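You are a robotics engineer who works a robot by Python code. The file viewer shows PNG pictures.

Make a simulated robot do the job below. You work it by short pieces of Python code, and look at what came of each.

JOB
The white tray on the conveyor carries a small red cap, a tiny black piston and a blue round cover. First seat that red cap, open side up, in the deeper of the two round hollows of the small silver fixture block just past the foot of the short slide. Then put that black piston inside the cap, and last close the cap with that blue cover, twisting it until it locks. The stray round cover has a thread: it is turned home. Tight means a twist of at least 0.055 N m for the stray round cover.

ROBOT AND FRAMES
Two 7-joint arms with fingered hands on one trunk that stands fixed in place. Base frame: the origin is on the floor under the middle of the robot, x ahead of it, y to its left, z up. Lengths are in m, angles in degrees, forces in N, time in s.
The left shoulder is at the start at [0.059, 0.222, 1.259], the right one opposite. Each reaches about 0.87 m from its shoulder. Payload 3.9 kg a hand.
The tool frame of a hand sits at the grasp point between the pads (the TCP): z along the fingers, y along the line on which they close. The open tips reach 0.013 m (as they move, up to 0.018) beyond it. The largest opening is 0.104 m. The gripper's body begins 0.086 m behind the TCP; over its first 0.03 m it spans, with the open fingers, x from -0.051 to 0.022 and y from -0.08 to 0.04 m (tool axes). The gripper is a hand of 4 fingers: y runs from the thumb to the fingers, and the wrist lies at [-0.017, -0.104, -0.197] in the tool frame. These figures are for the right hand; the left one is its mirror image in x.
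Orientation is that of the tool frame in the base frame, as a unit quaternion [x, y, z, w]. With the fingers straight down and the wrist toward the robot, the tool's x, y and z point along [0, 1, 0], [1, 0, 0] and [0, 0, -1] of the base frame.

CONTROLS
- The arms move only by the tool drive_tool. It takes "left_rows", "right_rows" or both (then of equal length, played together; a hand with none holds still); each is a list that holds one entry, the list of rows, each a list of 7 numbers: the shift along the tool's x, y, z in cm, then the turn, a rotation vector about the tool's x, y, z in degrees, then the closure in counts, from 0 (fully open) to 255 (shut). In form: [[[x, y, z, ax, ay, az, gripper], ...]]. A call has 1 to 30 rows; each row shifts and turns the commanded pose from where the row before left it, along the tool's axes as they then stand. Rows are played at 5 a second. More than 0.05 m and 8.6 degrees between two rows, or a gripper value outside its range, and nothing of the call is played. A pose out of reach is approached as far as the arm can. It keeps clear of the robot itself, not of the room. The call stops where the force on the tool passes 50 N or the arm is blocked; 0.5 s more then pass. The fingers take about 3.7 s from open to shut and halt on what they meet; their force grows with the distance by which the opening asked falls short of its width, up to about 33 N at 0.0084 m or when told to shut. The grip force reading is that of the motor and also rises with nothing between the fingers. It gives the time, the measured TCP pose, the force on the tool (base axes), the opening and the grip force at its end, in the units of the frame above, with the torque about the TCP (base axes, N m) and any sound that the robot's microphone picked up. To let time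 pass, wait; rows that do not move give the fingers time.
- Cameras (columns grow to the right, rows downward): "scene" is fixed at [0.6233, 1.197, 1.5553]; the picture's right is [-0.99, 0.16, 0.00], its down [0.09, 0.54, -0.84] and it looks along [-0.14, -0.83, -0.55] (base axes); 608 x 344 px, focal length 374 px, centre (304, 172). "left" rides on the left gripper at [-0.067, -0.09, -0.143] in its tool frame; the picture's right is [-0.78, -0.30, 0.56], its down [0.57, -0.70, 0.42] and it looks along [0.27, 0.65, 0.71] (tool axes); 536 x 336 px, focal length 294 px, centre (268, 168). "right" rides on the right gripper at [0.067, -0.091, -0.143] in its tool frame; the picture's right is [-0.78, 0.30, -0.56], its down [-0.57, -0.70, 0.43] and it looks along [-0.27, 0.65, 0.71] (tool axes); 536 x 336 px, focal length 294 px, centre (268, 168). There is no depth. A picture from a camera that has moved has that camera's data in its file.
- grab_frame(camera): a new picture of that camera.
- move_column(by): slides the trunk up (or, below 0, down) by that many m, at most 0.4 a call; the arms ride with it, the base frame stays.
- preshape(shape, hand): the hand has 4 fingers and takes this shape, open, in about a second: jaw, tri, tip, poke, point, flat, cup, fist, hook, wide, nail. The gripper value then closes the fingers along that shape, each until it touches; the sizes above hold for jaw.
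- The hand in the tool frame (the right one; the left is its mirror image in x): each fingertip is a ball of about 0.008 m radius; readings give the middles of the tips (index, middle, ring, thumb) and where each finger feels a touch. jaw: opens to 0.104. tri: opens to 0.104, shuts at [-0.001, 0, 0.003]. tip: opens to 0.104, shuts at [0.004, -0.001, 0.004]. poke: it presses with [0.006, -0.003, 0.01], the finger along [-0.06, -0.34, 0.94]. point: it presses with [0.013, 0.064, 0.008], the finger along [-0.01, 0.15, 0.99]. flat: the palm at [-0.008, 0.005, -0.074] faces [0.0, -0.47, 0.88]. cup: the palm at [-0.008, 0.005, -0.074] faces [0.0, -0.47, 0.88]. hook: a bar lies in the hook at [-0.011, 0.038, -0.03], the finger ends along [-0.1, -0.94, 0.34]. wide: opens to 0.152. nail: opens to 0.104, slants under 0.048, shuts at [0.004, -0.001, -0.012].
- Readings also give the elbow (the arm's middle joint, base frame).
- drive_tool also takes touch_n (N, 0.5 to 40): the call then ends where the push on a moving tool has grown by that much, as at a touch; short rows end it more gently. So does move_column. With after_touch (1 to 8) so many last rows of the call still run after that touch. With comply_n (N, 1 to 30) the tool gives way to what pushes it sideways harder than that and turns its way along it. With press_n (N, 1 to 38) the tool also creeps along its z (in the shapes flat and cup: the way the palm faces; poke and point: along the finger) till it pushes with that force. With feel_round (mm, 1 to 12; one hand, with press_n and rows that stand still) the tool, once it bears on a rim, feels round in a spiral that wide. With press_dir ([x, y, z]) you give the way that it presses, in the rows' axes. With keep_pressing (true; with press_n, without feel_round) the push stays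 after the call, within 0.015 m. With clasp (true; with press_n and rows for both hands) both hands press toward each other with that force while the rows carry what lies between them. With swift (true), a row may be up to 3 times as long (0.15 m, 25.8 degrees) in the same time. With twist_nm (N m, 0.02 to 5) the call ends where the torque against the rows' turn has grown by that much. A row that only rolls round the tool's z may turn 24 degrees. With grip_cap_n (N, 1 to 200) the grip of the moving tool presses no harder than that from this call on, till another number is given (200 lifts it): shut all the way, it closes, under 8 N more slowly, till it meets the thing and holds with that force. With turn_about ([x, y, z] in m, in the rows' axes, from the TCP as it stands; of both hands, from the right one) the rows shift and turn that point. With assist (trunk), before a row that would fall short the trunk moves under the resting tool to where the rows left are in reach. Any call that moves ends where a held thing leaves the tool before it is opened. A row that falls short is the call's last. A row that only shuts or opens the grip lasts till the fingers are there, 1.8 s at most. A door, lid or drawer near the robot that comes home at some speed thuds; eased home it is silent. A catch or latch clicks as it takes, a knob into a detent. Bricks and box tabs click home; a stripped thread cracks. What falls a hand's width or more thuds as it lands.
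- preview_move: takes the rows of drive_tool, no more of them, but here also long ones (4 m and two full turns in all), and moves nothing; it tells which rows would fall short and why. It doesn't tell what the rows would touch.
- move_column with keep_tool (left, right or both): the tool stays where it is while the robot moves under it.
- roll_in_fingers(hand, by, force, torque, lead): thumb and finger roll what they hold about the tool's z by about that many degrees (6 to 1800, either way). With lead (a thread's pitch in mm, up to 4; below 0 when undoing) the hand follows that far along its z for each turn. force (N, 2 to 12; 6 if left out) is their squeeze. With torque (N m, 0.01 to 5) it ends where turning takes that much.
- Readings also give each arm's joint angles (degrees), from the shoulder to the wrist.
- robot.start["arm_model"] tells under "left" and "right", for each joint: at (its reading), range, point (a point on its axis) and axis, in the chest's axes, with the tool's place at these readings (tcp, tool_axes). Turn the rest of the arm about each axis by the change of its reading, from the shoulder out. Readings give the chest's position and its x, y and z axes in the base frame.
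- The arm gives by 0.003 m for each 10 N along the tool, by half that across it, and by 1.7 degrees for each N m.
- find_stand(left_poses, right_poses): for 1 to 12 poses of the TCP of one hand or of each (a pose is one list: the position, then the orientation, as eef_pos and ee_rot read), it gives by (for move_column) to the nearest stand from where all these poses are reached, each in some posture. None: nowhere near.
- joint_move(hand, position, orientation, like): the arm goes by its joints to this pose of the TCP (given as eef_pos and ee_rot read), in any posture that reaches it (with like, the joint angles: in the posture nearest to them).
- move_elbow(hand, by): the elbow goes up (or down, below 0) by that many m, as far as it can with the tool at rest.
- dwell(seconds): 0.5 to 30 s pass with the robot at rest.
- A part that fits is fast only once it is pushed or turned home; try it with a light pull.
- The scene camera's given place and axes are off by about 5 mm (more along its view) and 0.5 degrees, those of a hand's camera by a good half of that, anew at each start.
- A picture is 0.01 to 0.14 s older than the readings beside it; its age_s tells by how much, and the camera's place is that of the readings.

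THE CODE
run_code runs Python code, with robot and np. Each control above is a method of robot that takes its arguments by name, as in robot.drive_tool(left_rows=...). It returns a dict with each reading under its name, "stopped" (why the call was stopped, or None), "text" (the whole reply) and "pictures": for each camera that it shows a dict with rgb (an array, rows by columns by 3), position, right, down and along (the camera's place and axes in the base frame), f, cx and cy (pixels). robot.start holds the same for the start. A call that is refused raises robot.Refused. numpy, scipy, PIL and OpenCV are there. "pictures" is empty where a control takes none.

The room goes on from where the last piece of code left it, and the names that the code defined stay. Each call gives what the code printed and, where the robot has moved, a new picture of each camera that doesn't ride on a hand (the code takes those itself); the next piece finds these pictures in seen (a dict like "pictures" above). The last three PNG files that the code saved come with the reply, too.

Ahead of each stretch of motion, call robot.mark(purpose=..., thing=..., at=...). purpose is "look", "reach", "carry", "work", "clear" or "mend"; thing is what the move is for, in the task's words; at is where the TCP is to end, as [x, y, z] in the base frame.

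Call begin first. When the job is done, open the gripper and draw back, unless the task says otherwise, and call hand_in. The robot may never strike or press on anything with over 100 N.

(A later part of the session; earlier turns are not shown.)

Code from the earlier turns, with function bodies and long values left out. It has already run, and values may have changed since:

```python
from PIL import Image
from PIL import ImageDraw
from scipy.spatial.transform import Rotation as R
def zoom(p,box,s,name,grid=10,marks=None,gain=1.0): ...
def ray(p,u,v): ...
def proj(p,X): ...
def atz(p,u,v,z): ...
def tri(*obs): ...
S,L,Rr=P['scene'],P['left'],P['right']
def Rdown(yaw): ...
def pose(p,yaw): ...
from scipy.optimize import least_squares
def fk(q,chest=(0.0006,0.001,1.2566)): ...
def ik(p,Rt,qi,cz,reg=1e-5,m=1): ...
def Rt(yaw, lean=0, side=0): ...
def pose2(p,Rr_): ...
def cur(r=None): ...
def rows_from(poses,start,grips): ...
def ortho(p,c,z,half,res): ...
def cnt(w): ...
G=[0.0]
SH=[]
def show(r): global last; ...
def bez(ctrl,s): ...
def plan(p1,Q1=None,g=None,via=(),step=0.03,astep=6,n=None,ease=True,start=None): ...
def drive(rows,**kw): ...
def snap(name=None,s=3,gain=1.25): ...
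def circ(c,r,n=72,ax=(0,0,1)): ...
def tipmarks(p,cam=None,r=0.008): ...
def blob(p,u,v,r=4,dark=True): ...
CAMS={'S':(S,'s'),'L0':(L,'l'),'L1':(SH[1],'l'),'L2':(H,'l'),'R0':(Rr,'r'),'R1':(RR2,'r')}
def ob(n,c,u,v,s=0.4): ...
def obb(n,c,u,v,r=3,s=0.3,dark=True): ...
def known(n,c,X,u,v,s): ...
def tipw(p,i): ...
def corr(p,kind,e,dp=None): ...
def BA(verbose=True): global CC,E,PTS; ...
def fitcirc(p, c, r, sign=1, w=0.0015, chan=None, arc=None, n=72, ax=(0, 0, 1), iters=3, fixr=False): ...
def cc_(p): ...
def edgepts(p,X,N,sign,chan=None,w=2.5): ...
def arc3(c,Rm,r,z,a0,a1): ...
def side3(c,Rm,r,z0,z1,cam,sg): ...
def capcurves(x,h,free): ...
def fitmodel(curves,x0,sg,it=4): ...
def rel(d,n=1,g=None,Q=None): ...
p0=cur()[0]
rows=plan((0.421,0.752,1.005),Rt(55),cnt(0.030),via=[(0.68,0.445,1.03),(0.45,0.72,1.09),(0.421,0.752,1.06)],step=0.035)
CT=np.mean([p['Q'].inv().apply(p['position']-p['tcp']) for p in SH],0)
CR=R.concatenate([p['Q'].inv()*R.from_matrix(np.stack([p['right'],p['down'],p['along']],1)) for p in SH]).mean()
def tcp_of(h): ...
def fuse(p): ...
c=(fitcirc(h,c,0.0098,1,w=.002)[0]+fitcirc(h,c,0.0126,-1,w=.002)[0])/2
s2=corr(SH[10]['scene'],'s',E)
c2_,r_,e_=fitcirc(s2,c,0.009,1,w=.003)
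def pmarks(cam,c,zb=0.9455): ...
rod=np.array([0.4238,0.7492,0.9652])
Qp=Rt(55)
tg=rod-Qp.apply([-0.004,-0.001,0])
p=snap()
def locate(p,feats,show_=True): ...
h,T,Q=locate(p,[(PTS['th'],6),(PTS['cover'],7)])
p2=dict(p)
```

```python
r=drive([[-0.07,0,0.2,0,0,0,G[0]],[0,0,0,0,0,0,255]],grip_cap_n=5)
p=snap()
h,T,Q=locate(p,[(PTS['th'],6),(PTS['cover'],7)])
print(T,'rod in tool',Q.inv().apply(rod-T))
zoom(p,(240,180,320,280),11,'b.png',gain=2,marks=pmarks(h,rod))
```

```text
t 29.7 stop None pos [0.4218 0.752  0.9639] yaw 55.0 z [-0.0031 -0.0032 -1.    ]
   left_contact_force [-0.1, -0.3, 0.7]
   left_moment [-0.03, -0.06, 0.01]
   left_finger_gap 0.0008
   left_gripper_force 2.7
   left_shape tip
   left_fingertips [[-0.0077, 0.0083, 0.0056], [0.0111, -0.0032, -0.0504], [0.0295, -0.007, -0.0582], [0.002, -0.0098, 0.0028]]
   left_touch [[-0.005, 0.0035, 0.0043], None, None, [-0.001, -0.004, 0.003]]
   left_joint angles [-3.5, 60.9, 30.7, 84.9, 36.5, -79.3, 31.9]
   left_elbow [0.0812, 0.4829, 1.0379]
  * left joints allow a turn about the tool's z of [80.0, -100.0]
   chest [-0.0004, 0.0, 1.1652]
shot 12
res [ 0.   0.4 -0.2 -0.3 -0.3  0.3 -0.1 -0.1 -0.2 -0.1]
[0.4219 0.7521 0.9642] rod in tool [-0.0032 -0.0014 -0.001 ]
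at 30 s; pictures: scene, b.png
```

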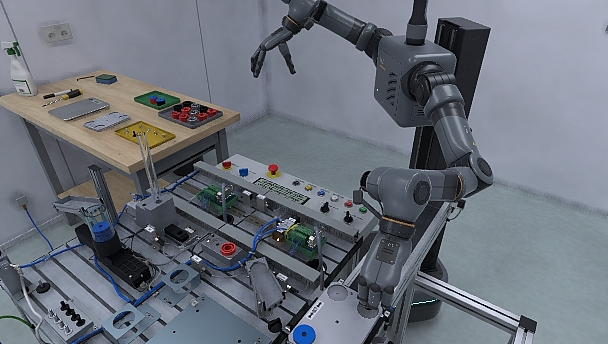

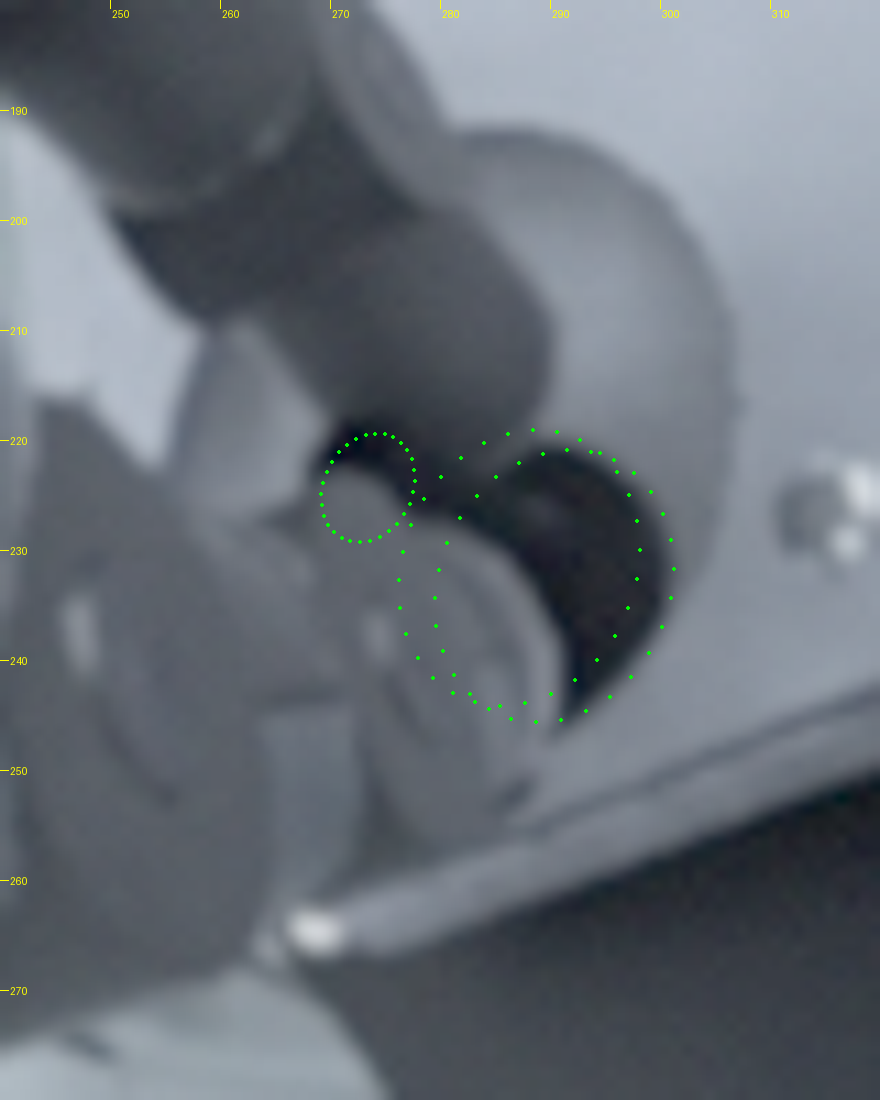

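```python
capc=np.array([0.7038,0.4195,0.8312])
tg=capc-Rt(45).apply([-0.003,-0.0005,0]);tg[2]=0.864
robot.mark(purpose='carry',thing='tiny black piston',at=[float(tg[0]),float(tg[1]),0.843])
p0=cur()[0]
rows=plan(tg,Rt(45),via=[p0+[0,0,0.07],p0+[0,0,0.13],tg+[0,0,0.17]],step=0.033)
print(len(rows),robot.preview_move(left_rows=[rows])['text'])
r=drive(rows)
p=snap('a.png')
h,T,Q=locate(p,[(PTS['shal'],11)])
print(T)
zoom(p,(250,190,340,280),12,'b.png',gain=1.8,marks=[tuple(x) for x in proj(h,circ(PTS['cap2'],0.0098))])
zoom(p['scene'],(205,220,250,262),24,'c.png',gain=1.5)
```

```text
26 every row is in reach
left fingertips at the last pose, as now bent (base frame): [[0.714, 0.424, 0.859], [0.693, 0.429, 0.914], [0.677, 0.44, 0.922], [0.695, 0.418, 0.861]]
t 35.4 stop None pos [0.7043 0.422  0.8644] yaw 45.3 z [ 0.0067  0.0059 -1.    ]
   left_contact_force [-0.6, 0.3, -0.6]
   left_moment [-0.03, 0.0, 0.01]
   left_finger_gap 0.0013
   left_gripper_force 3.3
   left_shape tip
   left_fingertips [[-0.0069, 0.0069, 0.0043], [0.0104, -0.0039, -0.0533], [0.0305, -0.0057, -0.0597], [0.0007, -0.0099, 0.003]]
   left_touch [[-0.0048, 0.0026, 0.0046], None, None, [-0.0021, -0.0036, 0.0031]]
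   left_joint angles [38.7, 42.5, -27.3, 71.0, 19.4, -76.6, 64.8]
   left_elbow [0.2703, 0.3835, 1.0185]
  * left joints allow a turn about the tool's z of [90.0, -50.0]
   chest [-0.0003, 0.0, 1.1652]
shot 13
res [-0.2  0.2 -1.   0.9  0.1 -0.4 -0.5  0.2]
[0.7032 0.4236 0.8638]
at 35 s; pictures: scene, a.png, b.png, c.png
```

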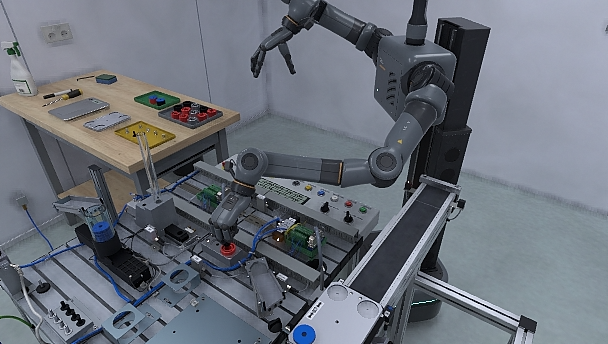

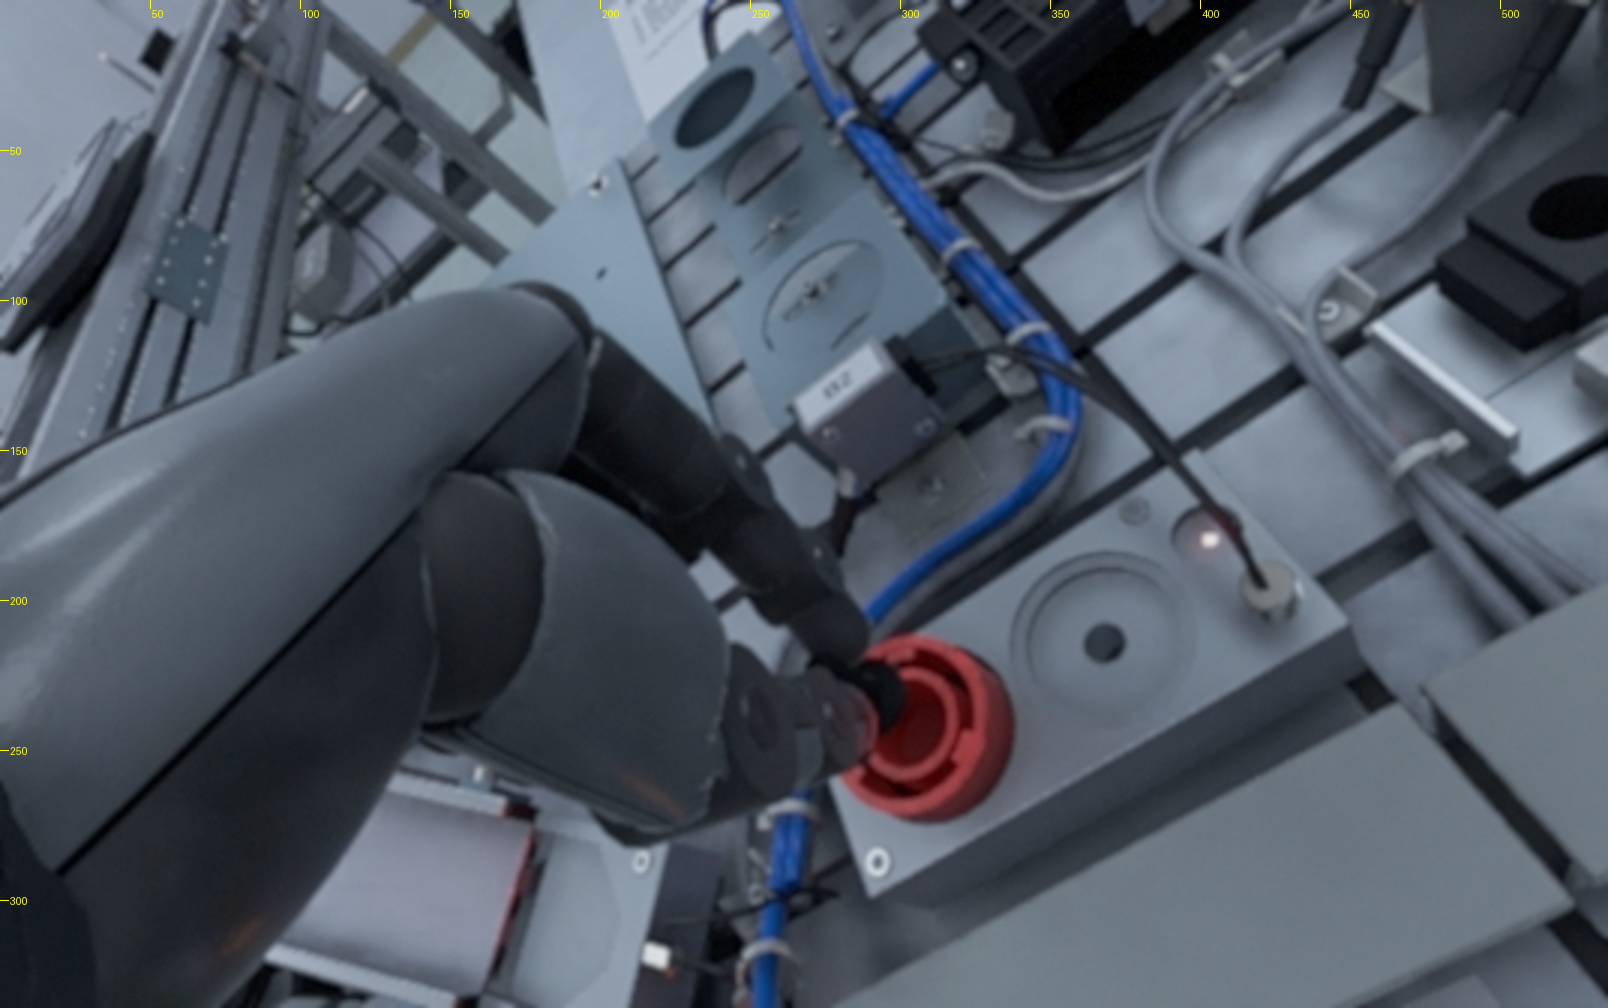

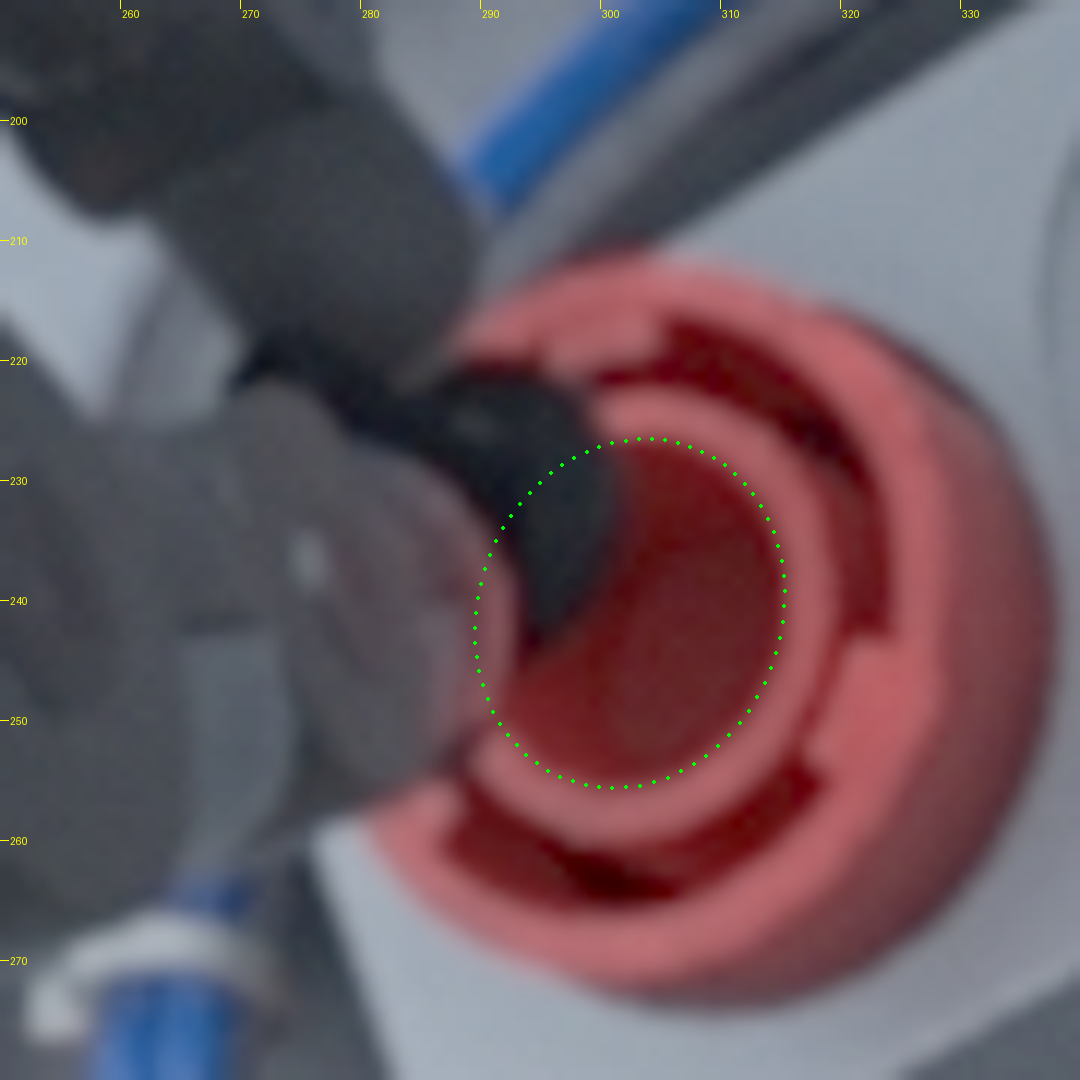

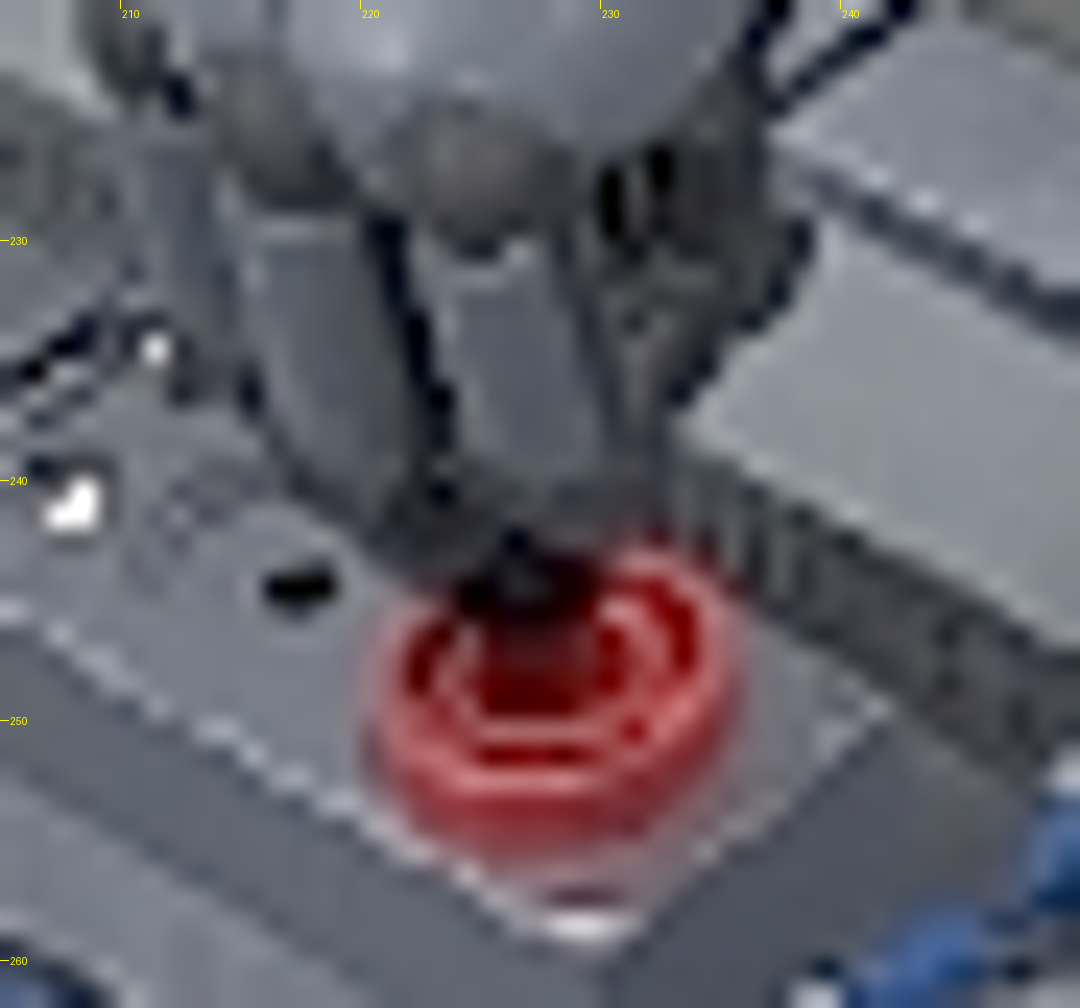

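```python
r=drive(rel([0,-0.001,-0.009],3)+rel([0,0,-0.0125],6),touch_n=2)
p=snap()
h,T,Q=locate(p,[(PTS['shal'],12)])
print(T)
zoom(p,(240,180,330,270),12,'b.png',gain=1.8)
zoom(p['scene'],(205,220,250,262),24,'c.png',gain=1.5)
```

```text
t 37.6 stop stopped in row 9 (left hand): the force on the tool changed by as much as was asked; the commanded pose now lies on the row's line, as far along as the tool got pos [0.7038 0.4227 0.8485] yaw 45.3 z [ 0.006  0.004 -1.   ]
   left_contact_force [0.5, -0.1, 0.2]
   left_moment [-0.01, 0.0, 0.02]
   left_finger_gap 0.0018
   left_gripper_force 3.2
   left_shape tip
   left_fingertips [[-0.0069, 0.0069, 0.0043], [0.0104, -0.0039, -0.0533], [0.0305, -0.0057, -0.0597], [0.0007, -0.0099, 0.003]]
   left_touch [[-0.005, 0.0026, 0.004], None, None, [-0.0019, -0.0043, 0.0029]]
   left_joint angles [38.2, 41.7, -27.8, 69.4, 18.6, -74.8, 65.3]
   left_elbow [0.2682, 0.383, 1.013]
  * left joints allow a turn about the tool's z of [90.0, -50.0]
  * stopped in row 9 (left hand) the force on the tool changed by as much as was asked; the commanded pose now lies on the row's line, as far along as the tool got
   chest [-0.0005, -0.0001, 1.1652]
shot 14
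res [-0.2 -0.1 -1.2 -0.2  0.3  0.1 -0.5  0. ]
[0.7036 0.4235 0.8491]
at 38 s; pictures: scene, b.png, c.png
```

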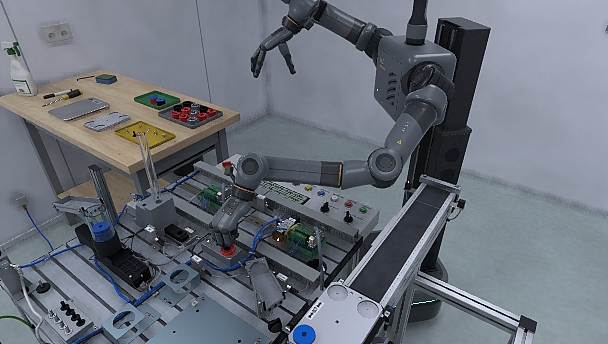

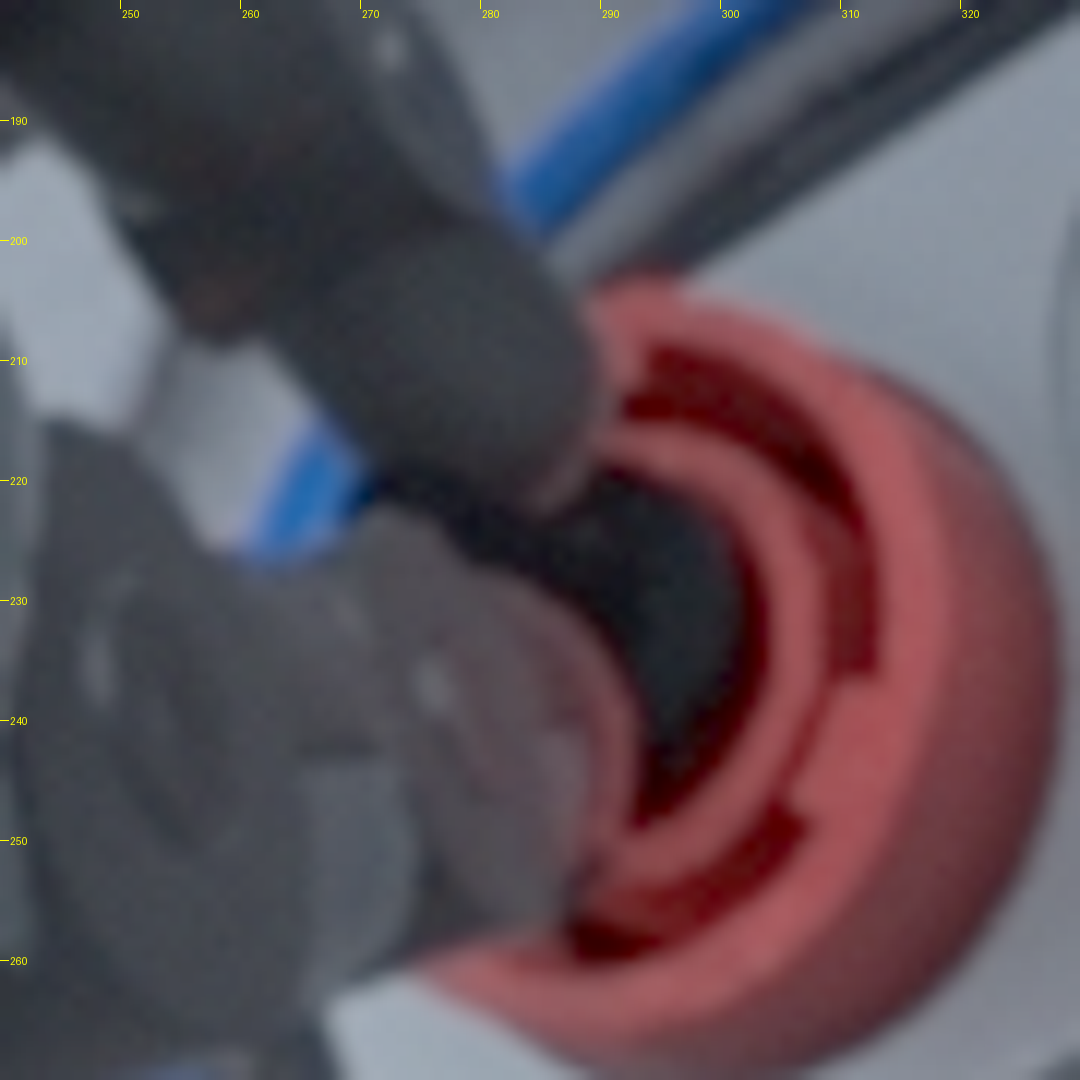

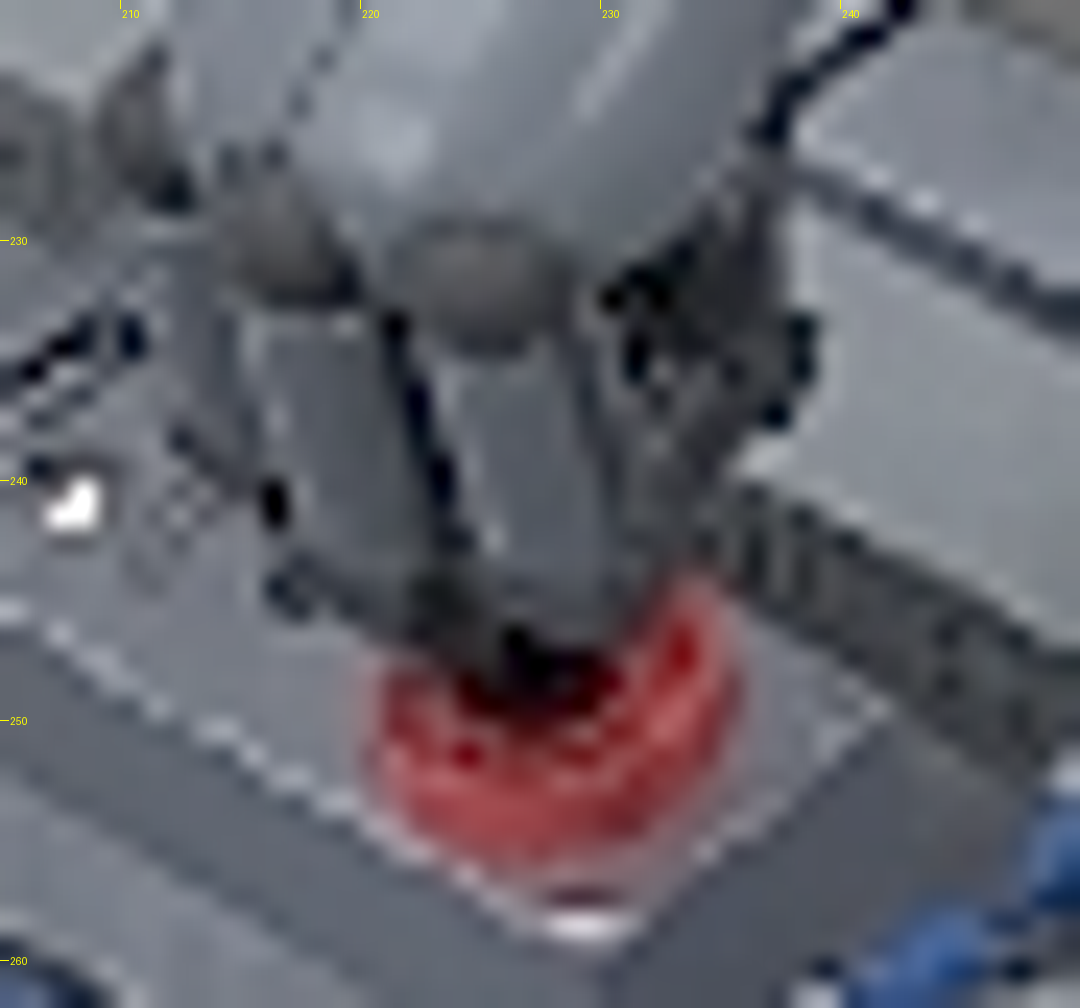

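```python
def pcurves(x,h,arcs):
    c=x[:3]/1000;Rm=R.identity()
    return [(h,*arc3(c,Rm,x[3]/1000,z,a0,a1),1,ch,2.0) for z,a0,a1,ch in arcs]
# disc size from the tray picture
h10=CC['L10']
def pc10(x):
    c=x[:3]/1000;Rm=R.identity()
    return [(h10,*arc3(c,Rm,x[3]/1000,0,0,50),1,None,2.5),(h10,*arc3(c,Rm,x[3]/1000,0,125,180),1,None,2.5)]
xa,sd=fitmodel(pc10,np.array([423.9,749.2,948,8.]),np.array([.5,.2,3,2]));print('disc top in tray',xa,sd)
h13,T13,Q13=locate(SH[13],[(PTS['shal'],11)],False)
xb,sd=fitmodel(lambda x:pcurves(x,h13,[(0,-125,-10,(1,-.5,-.5))]),np.r_[703.8,420.6,T13[2]*1000-19,xa[3]],np.array([3,3,.01,.05]));print(xb,sd,xb[:3]/1000-T13)
b13=(fitcirc(h13,PTS['cap2'],0.0098,1,arc=[(-200,0)])[0]+fitcirc(h13,PTS['cap2'],0.0126,-1,arc=[(-200,0)])[0])/2
b14=(fitcirc(h,PTS['cap2'],0.0098,1,arc=[(-160,-10)],fixr=True)[0]+fitcirc(h,PTS['cap2'],0.0126,-1,arc=[(-160,-10)],fixr=True)[0])/2
d14=T+xb[:3]/1000-T13
print('bore',b13,b14,'disc now',d14)
zoom(SH[13]['scene'],(215,232,245,262),32,'a.png',gain=1.5,marks=[tuple(x) for x in proj(CC['S'],circ(xb[:3]/1000,xa[3]/1000,24))]+[(*x,(255,255,0)) for x in proj(CC['S'],circ(PTS['cap2'],0.0112,24))])
zoom(p['scene'],(215,232,245,262),32,'c.png',gain=1.5,marks=[tuple(x) for x in proj(CC['S'],circ(d14,xa[3]/1000,24))]+[(*x,(255,255,0)) for x in proj(CC['S'],circ(PTS['cap2'],0.0112,24))])
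zoom(p,(260,200,320,260),17,'b.png',gain=1.8,marks=[tuple(x) for x in proj(h,circ(d14,xa[3]/1000,36))]+[(*x,(255,255,0)) for x in proj(h,circ(b14,0.0098,36))])
```

```text
disc top in tray [423.889  749.1893 946.6178   8.5837] [0.0738 0.1993 0.6285 0.1567]
[704.6397 420.5763 844.7948   8.5885] [0.1318 0.1013 0.01   0.05  ] [ 0.0014 -0.003  -0.019 ]
bore [0.7038 0.4194 0.83  ] [0.7046 0.4199 0.83  ] disc now [0.705  0.4205 0.8301]
at 38 s; pictures: a.png, c.png, b.png
```

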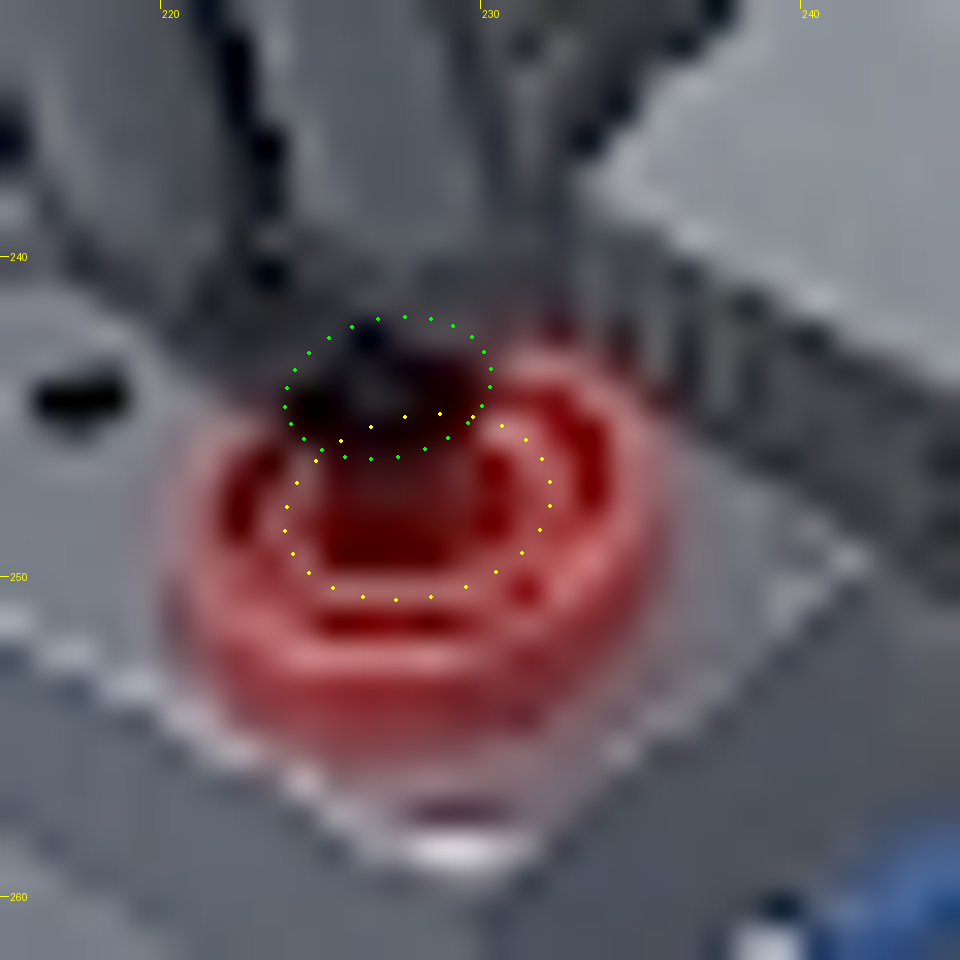

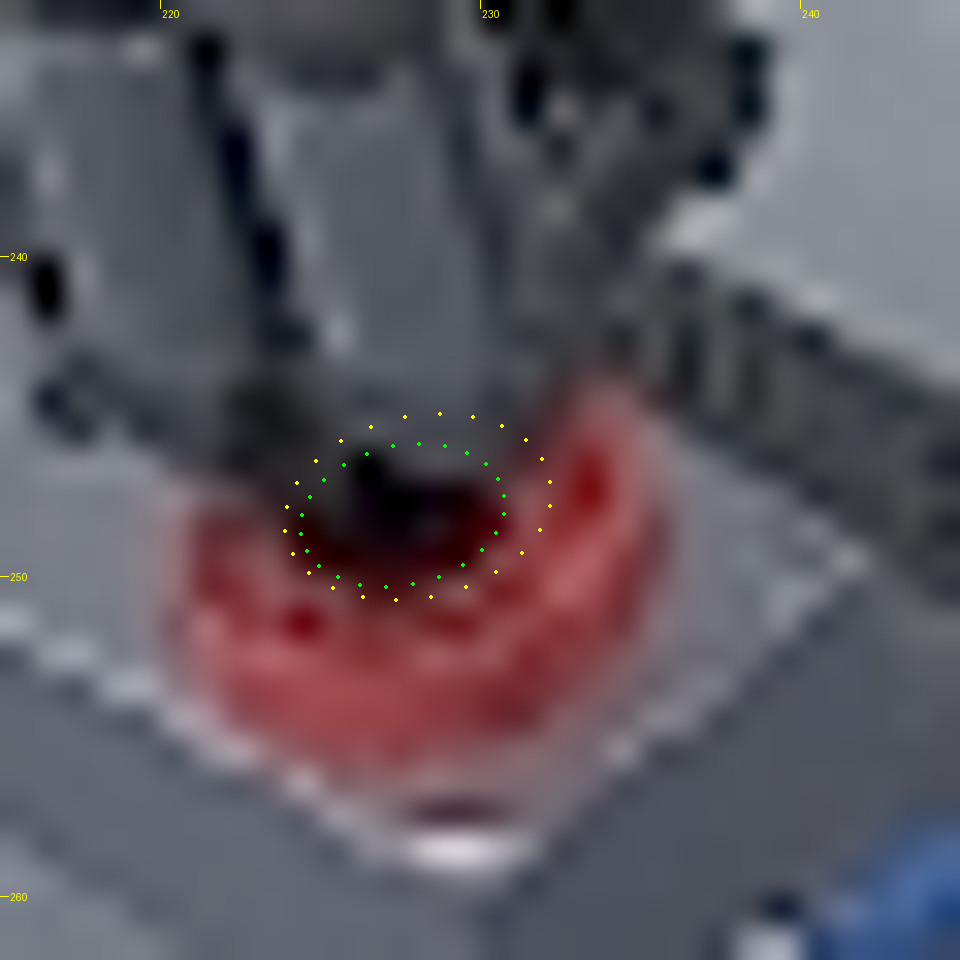

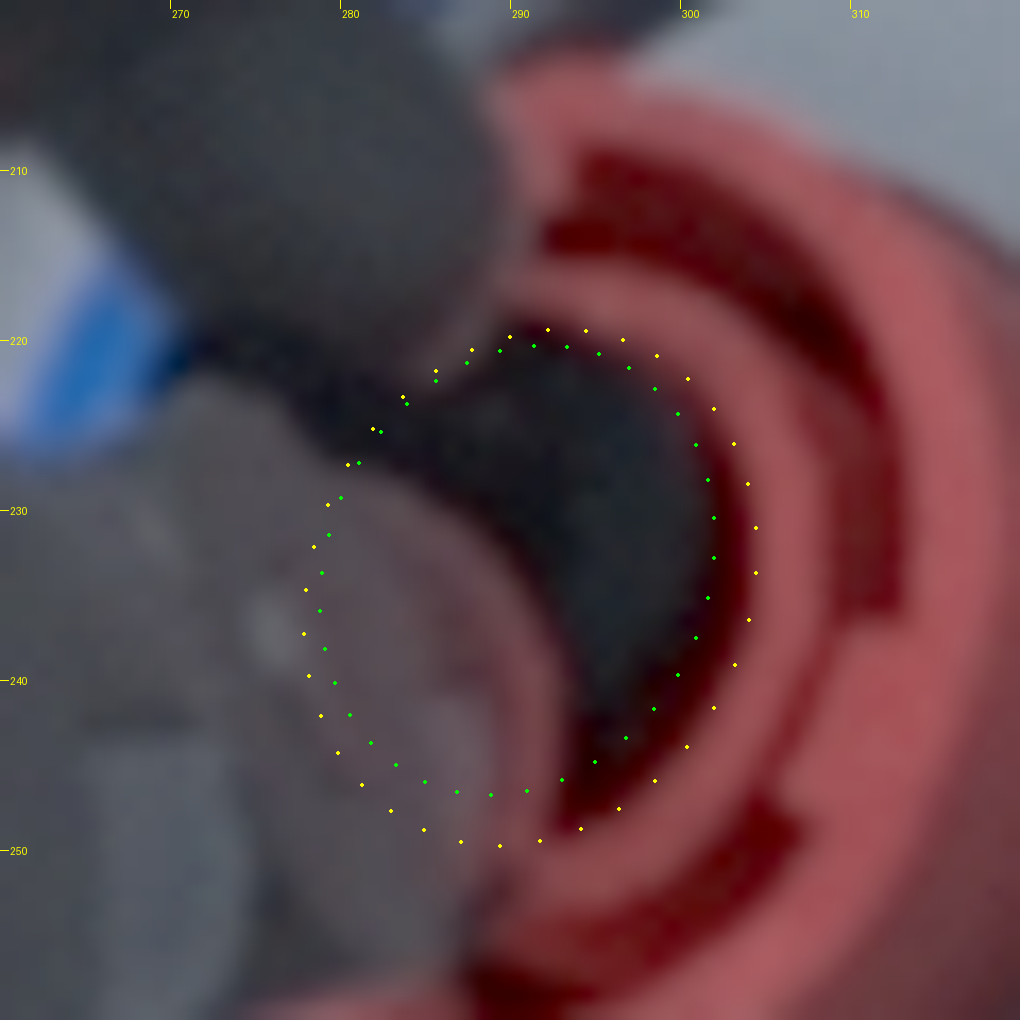

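```python
r=drive(rel([-0.0008,-0.0011,0.0003],2)+rel([0,0,-0.007],5),touch_n=2.5)
p=snap()
h,T,Q=locate(p,[(PTS['shal'],12)])
b=(fitcirc(h,PTS['cap2'],0.0098,1,arc=[(-160,-30)],fixr=True)[0]+fitcirc(h,PTS['cap2'],0.0126,-1,arc=[(-160,-30)],fixr=True)[0])/2
print(T,b)
zoom(p,(240,180,330,270),12,'b.png',gain=1.8)
zoom(p['scene'],(205,220,250,262),24,'c.png',gain=1.5)
```

```text
t 39.3 stop stopped in row 6 (left hand): the force on the tool changed by as much as was asked; the commanded pose now lies on the row's line, as far along as the tool got pos [0.7023 0.4217 0.8477] yaw 45.3 z [ 0.0086  0.0051 -1.    ]
   left_contact_force [0.3, -0.2, 2.2]
   left_moment [-0.02, -0.02, 0.02]
   left_finger_gap 0.0019
   left_gripper_force 3.5
   left_shape tip
   left_fingertips [[-0.0069, 0.0069, 0.0043], [0.0104, -0.0039, -0.0533], [0.0305, -0.0057, -0.0597], [0.0001, -0.0103, 0.0033]]
   left_touch [[-0.0048, 0.0025, 0.0053], None, None, [-0.0018, -0.0039, 0.0023]]
   left_joint angles [37.9, 41.6, -27.8, 69.9, 18.4, -75.0, 65.5]
   left_elbow [0.267, 0.382, 1.0131]
  * left joints allow a turn about the tool's z of [90.0, -50.0]
  * stopped in row 6 (left hand) the force on the tool changed by as much as was asked; the commanded pose now lies on the row's line, as far along as the tool got
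   chest [-0.0006, -0.0002, 1.1652]
shot 15
res [-0.2 -0.1 -0.6 -0.3  0.2  0.2 -0.3 -0. ]
[0.7023 0.422  0.8484] [0.7044 0.4196 0.83  ]
at 39 s; pictures: scene, b.png, c.png
```

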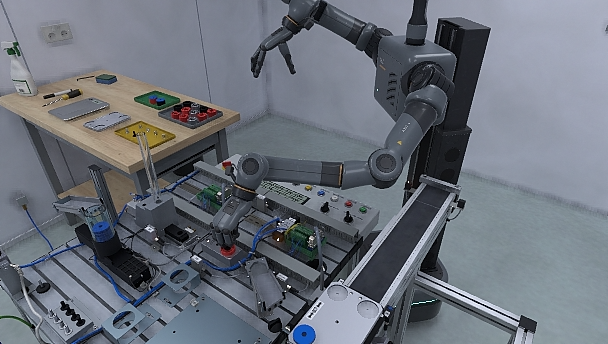

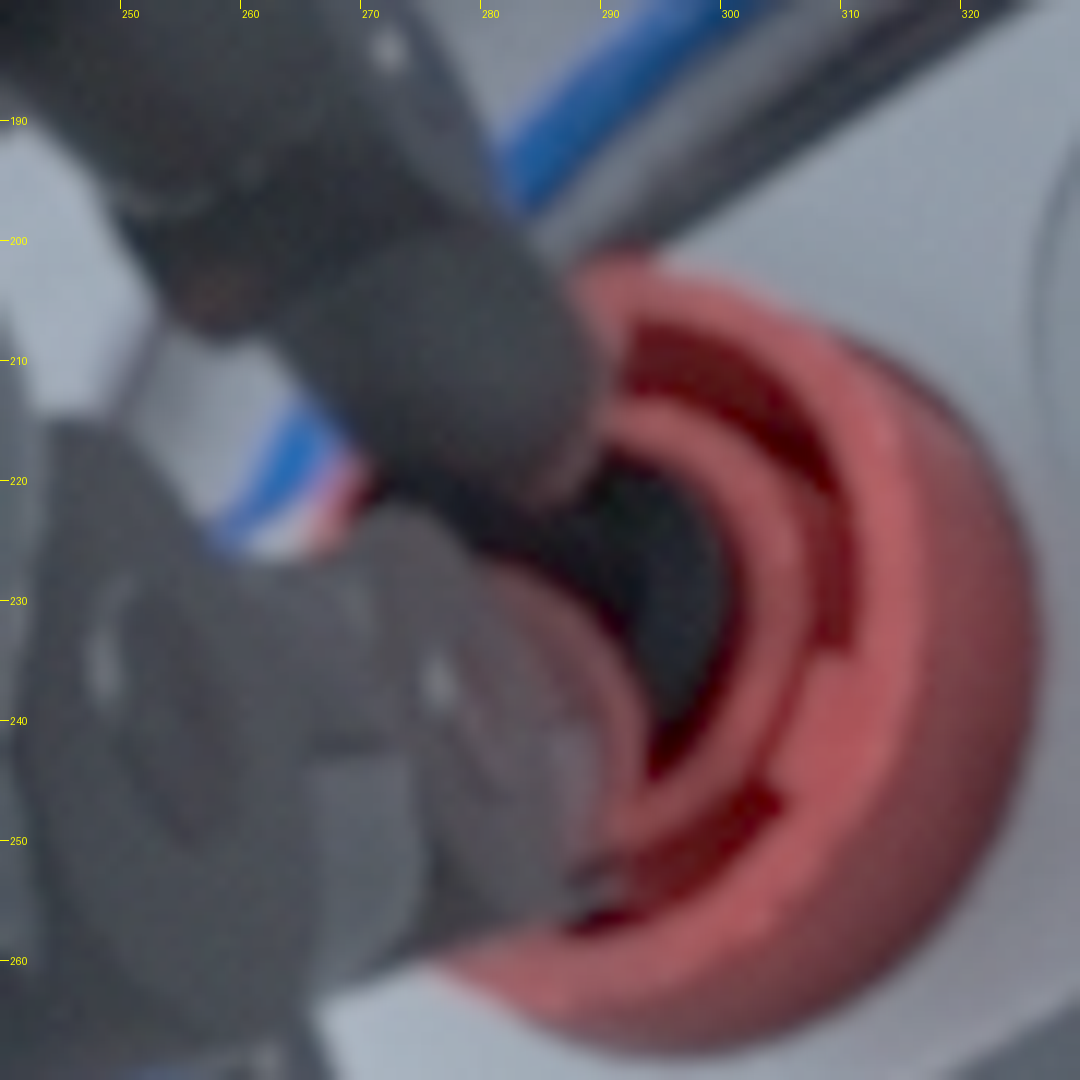

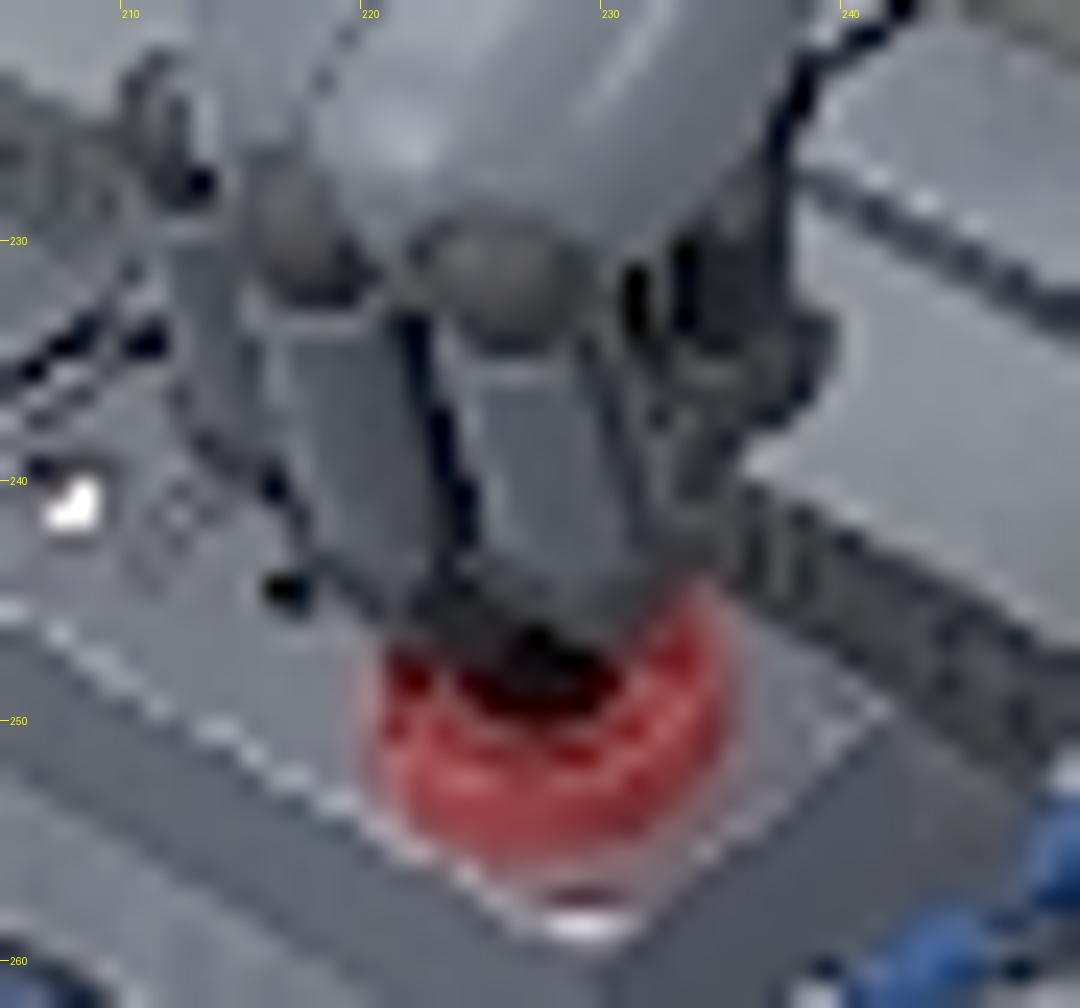

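```python
r=drive(rel([0,0,0.002],2))
p=snap()
def rel_disc(p,zd=None,name=None):
    h,T,Q=locate(p,[(PTS['shal'],12)],False)
    b=(fitcirc(h,PTS['cap2'],0.0098,1,arc=[(-160,-20)],fixr=True)[0]+fitcirc(h,PTS['cap2'],0.0126,-1,arc=[(-160,-20)],fixr=True)[0])/2
    z=T[2]-0.0187 if zd is None else zd
    print('T',T,'bore',b,'z',z)
    im=ortho(h,b,z,0.016,0.00005).astype(float);im=(255*(im.clip(0,255)/255)**0.55).astype(np.uint8)
    im=Image.fromarray(im);d=ImageDraw.Draw(im)
    for r_ in (8.6,9.8):
        for t in np.arange(0,6.28,0.1):
            u,v=320+r_*20*np.cos(t),320+r_*20*np.sin(t);d.ellipse([u-1,v-1,u+1,v+1],fill=(0,255,0) if r_<9 else (255,255,0))
    return np.array(im)
Image.fromarray(np.hstack([rel_disc(SH[14],0.83),rel_disc(SH[15],0.83),rel_disc(SH[16])])).save('a.png')
zoom(p,(240,180,330,270),12,'b.png',gain=1.8)
```

```text
t 40.1 stop None pos [0.7009 0.421  0.8483] yaw 45.3 z [ 0.0067  0.0059 -1.    ]
   left_contact_force [-0.3, -0.5, 0.1]
   left_moment [-0.01, -0.01, -0.01]
   left_finger_gap 0.0002
   left_gripper_force 3.4
   left_shape tip
   left_fingertips [[-0.0069, 0.0069, 0.0043], [0.0104, -0.0039, -0.0533], [0.0305, -0.0057, -0.0597], [0.0001, -0.0103, 0.0033]]
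   left_touch [[-0.0049, 0.0026, 0.0052], None, None, [-0.0018, -0.0045, 0.0034]]
   left_joint angles [37.7, 41.8, -27.6, 70.3, 18.5, -75.4, 65.4]
   left_elbow [0.268, 0.3834, 1.0163]
  * left joints allow a turn about the tool's z of [90.0, -50.0]
   chest [-0.0003, 0.0, 1.1652]
shot 16
T [0.7036 0.4235 0.8491] bore [0.7045 0.4198 0.83  ] z 0.83
T [0.7023 0.422  0.8484] bore [0.7044 0.4196 0.83  ] z 0.83
T [0.7012 0.4226 0.849 ] bore [0.7037 0.4196 0.83  ] z 0.830287045628736
at 40 s; pictures: scene, a.png, b.png
```

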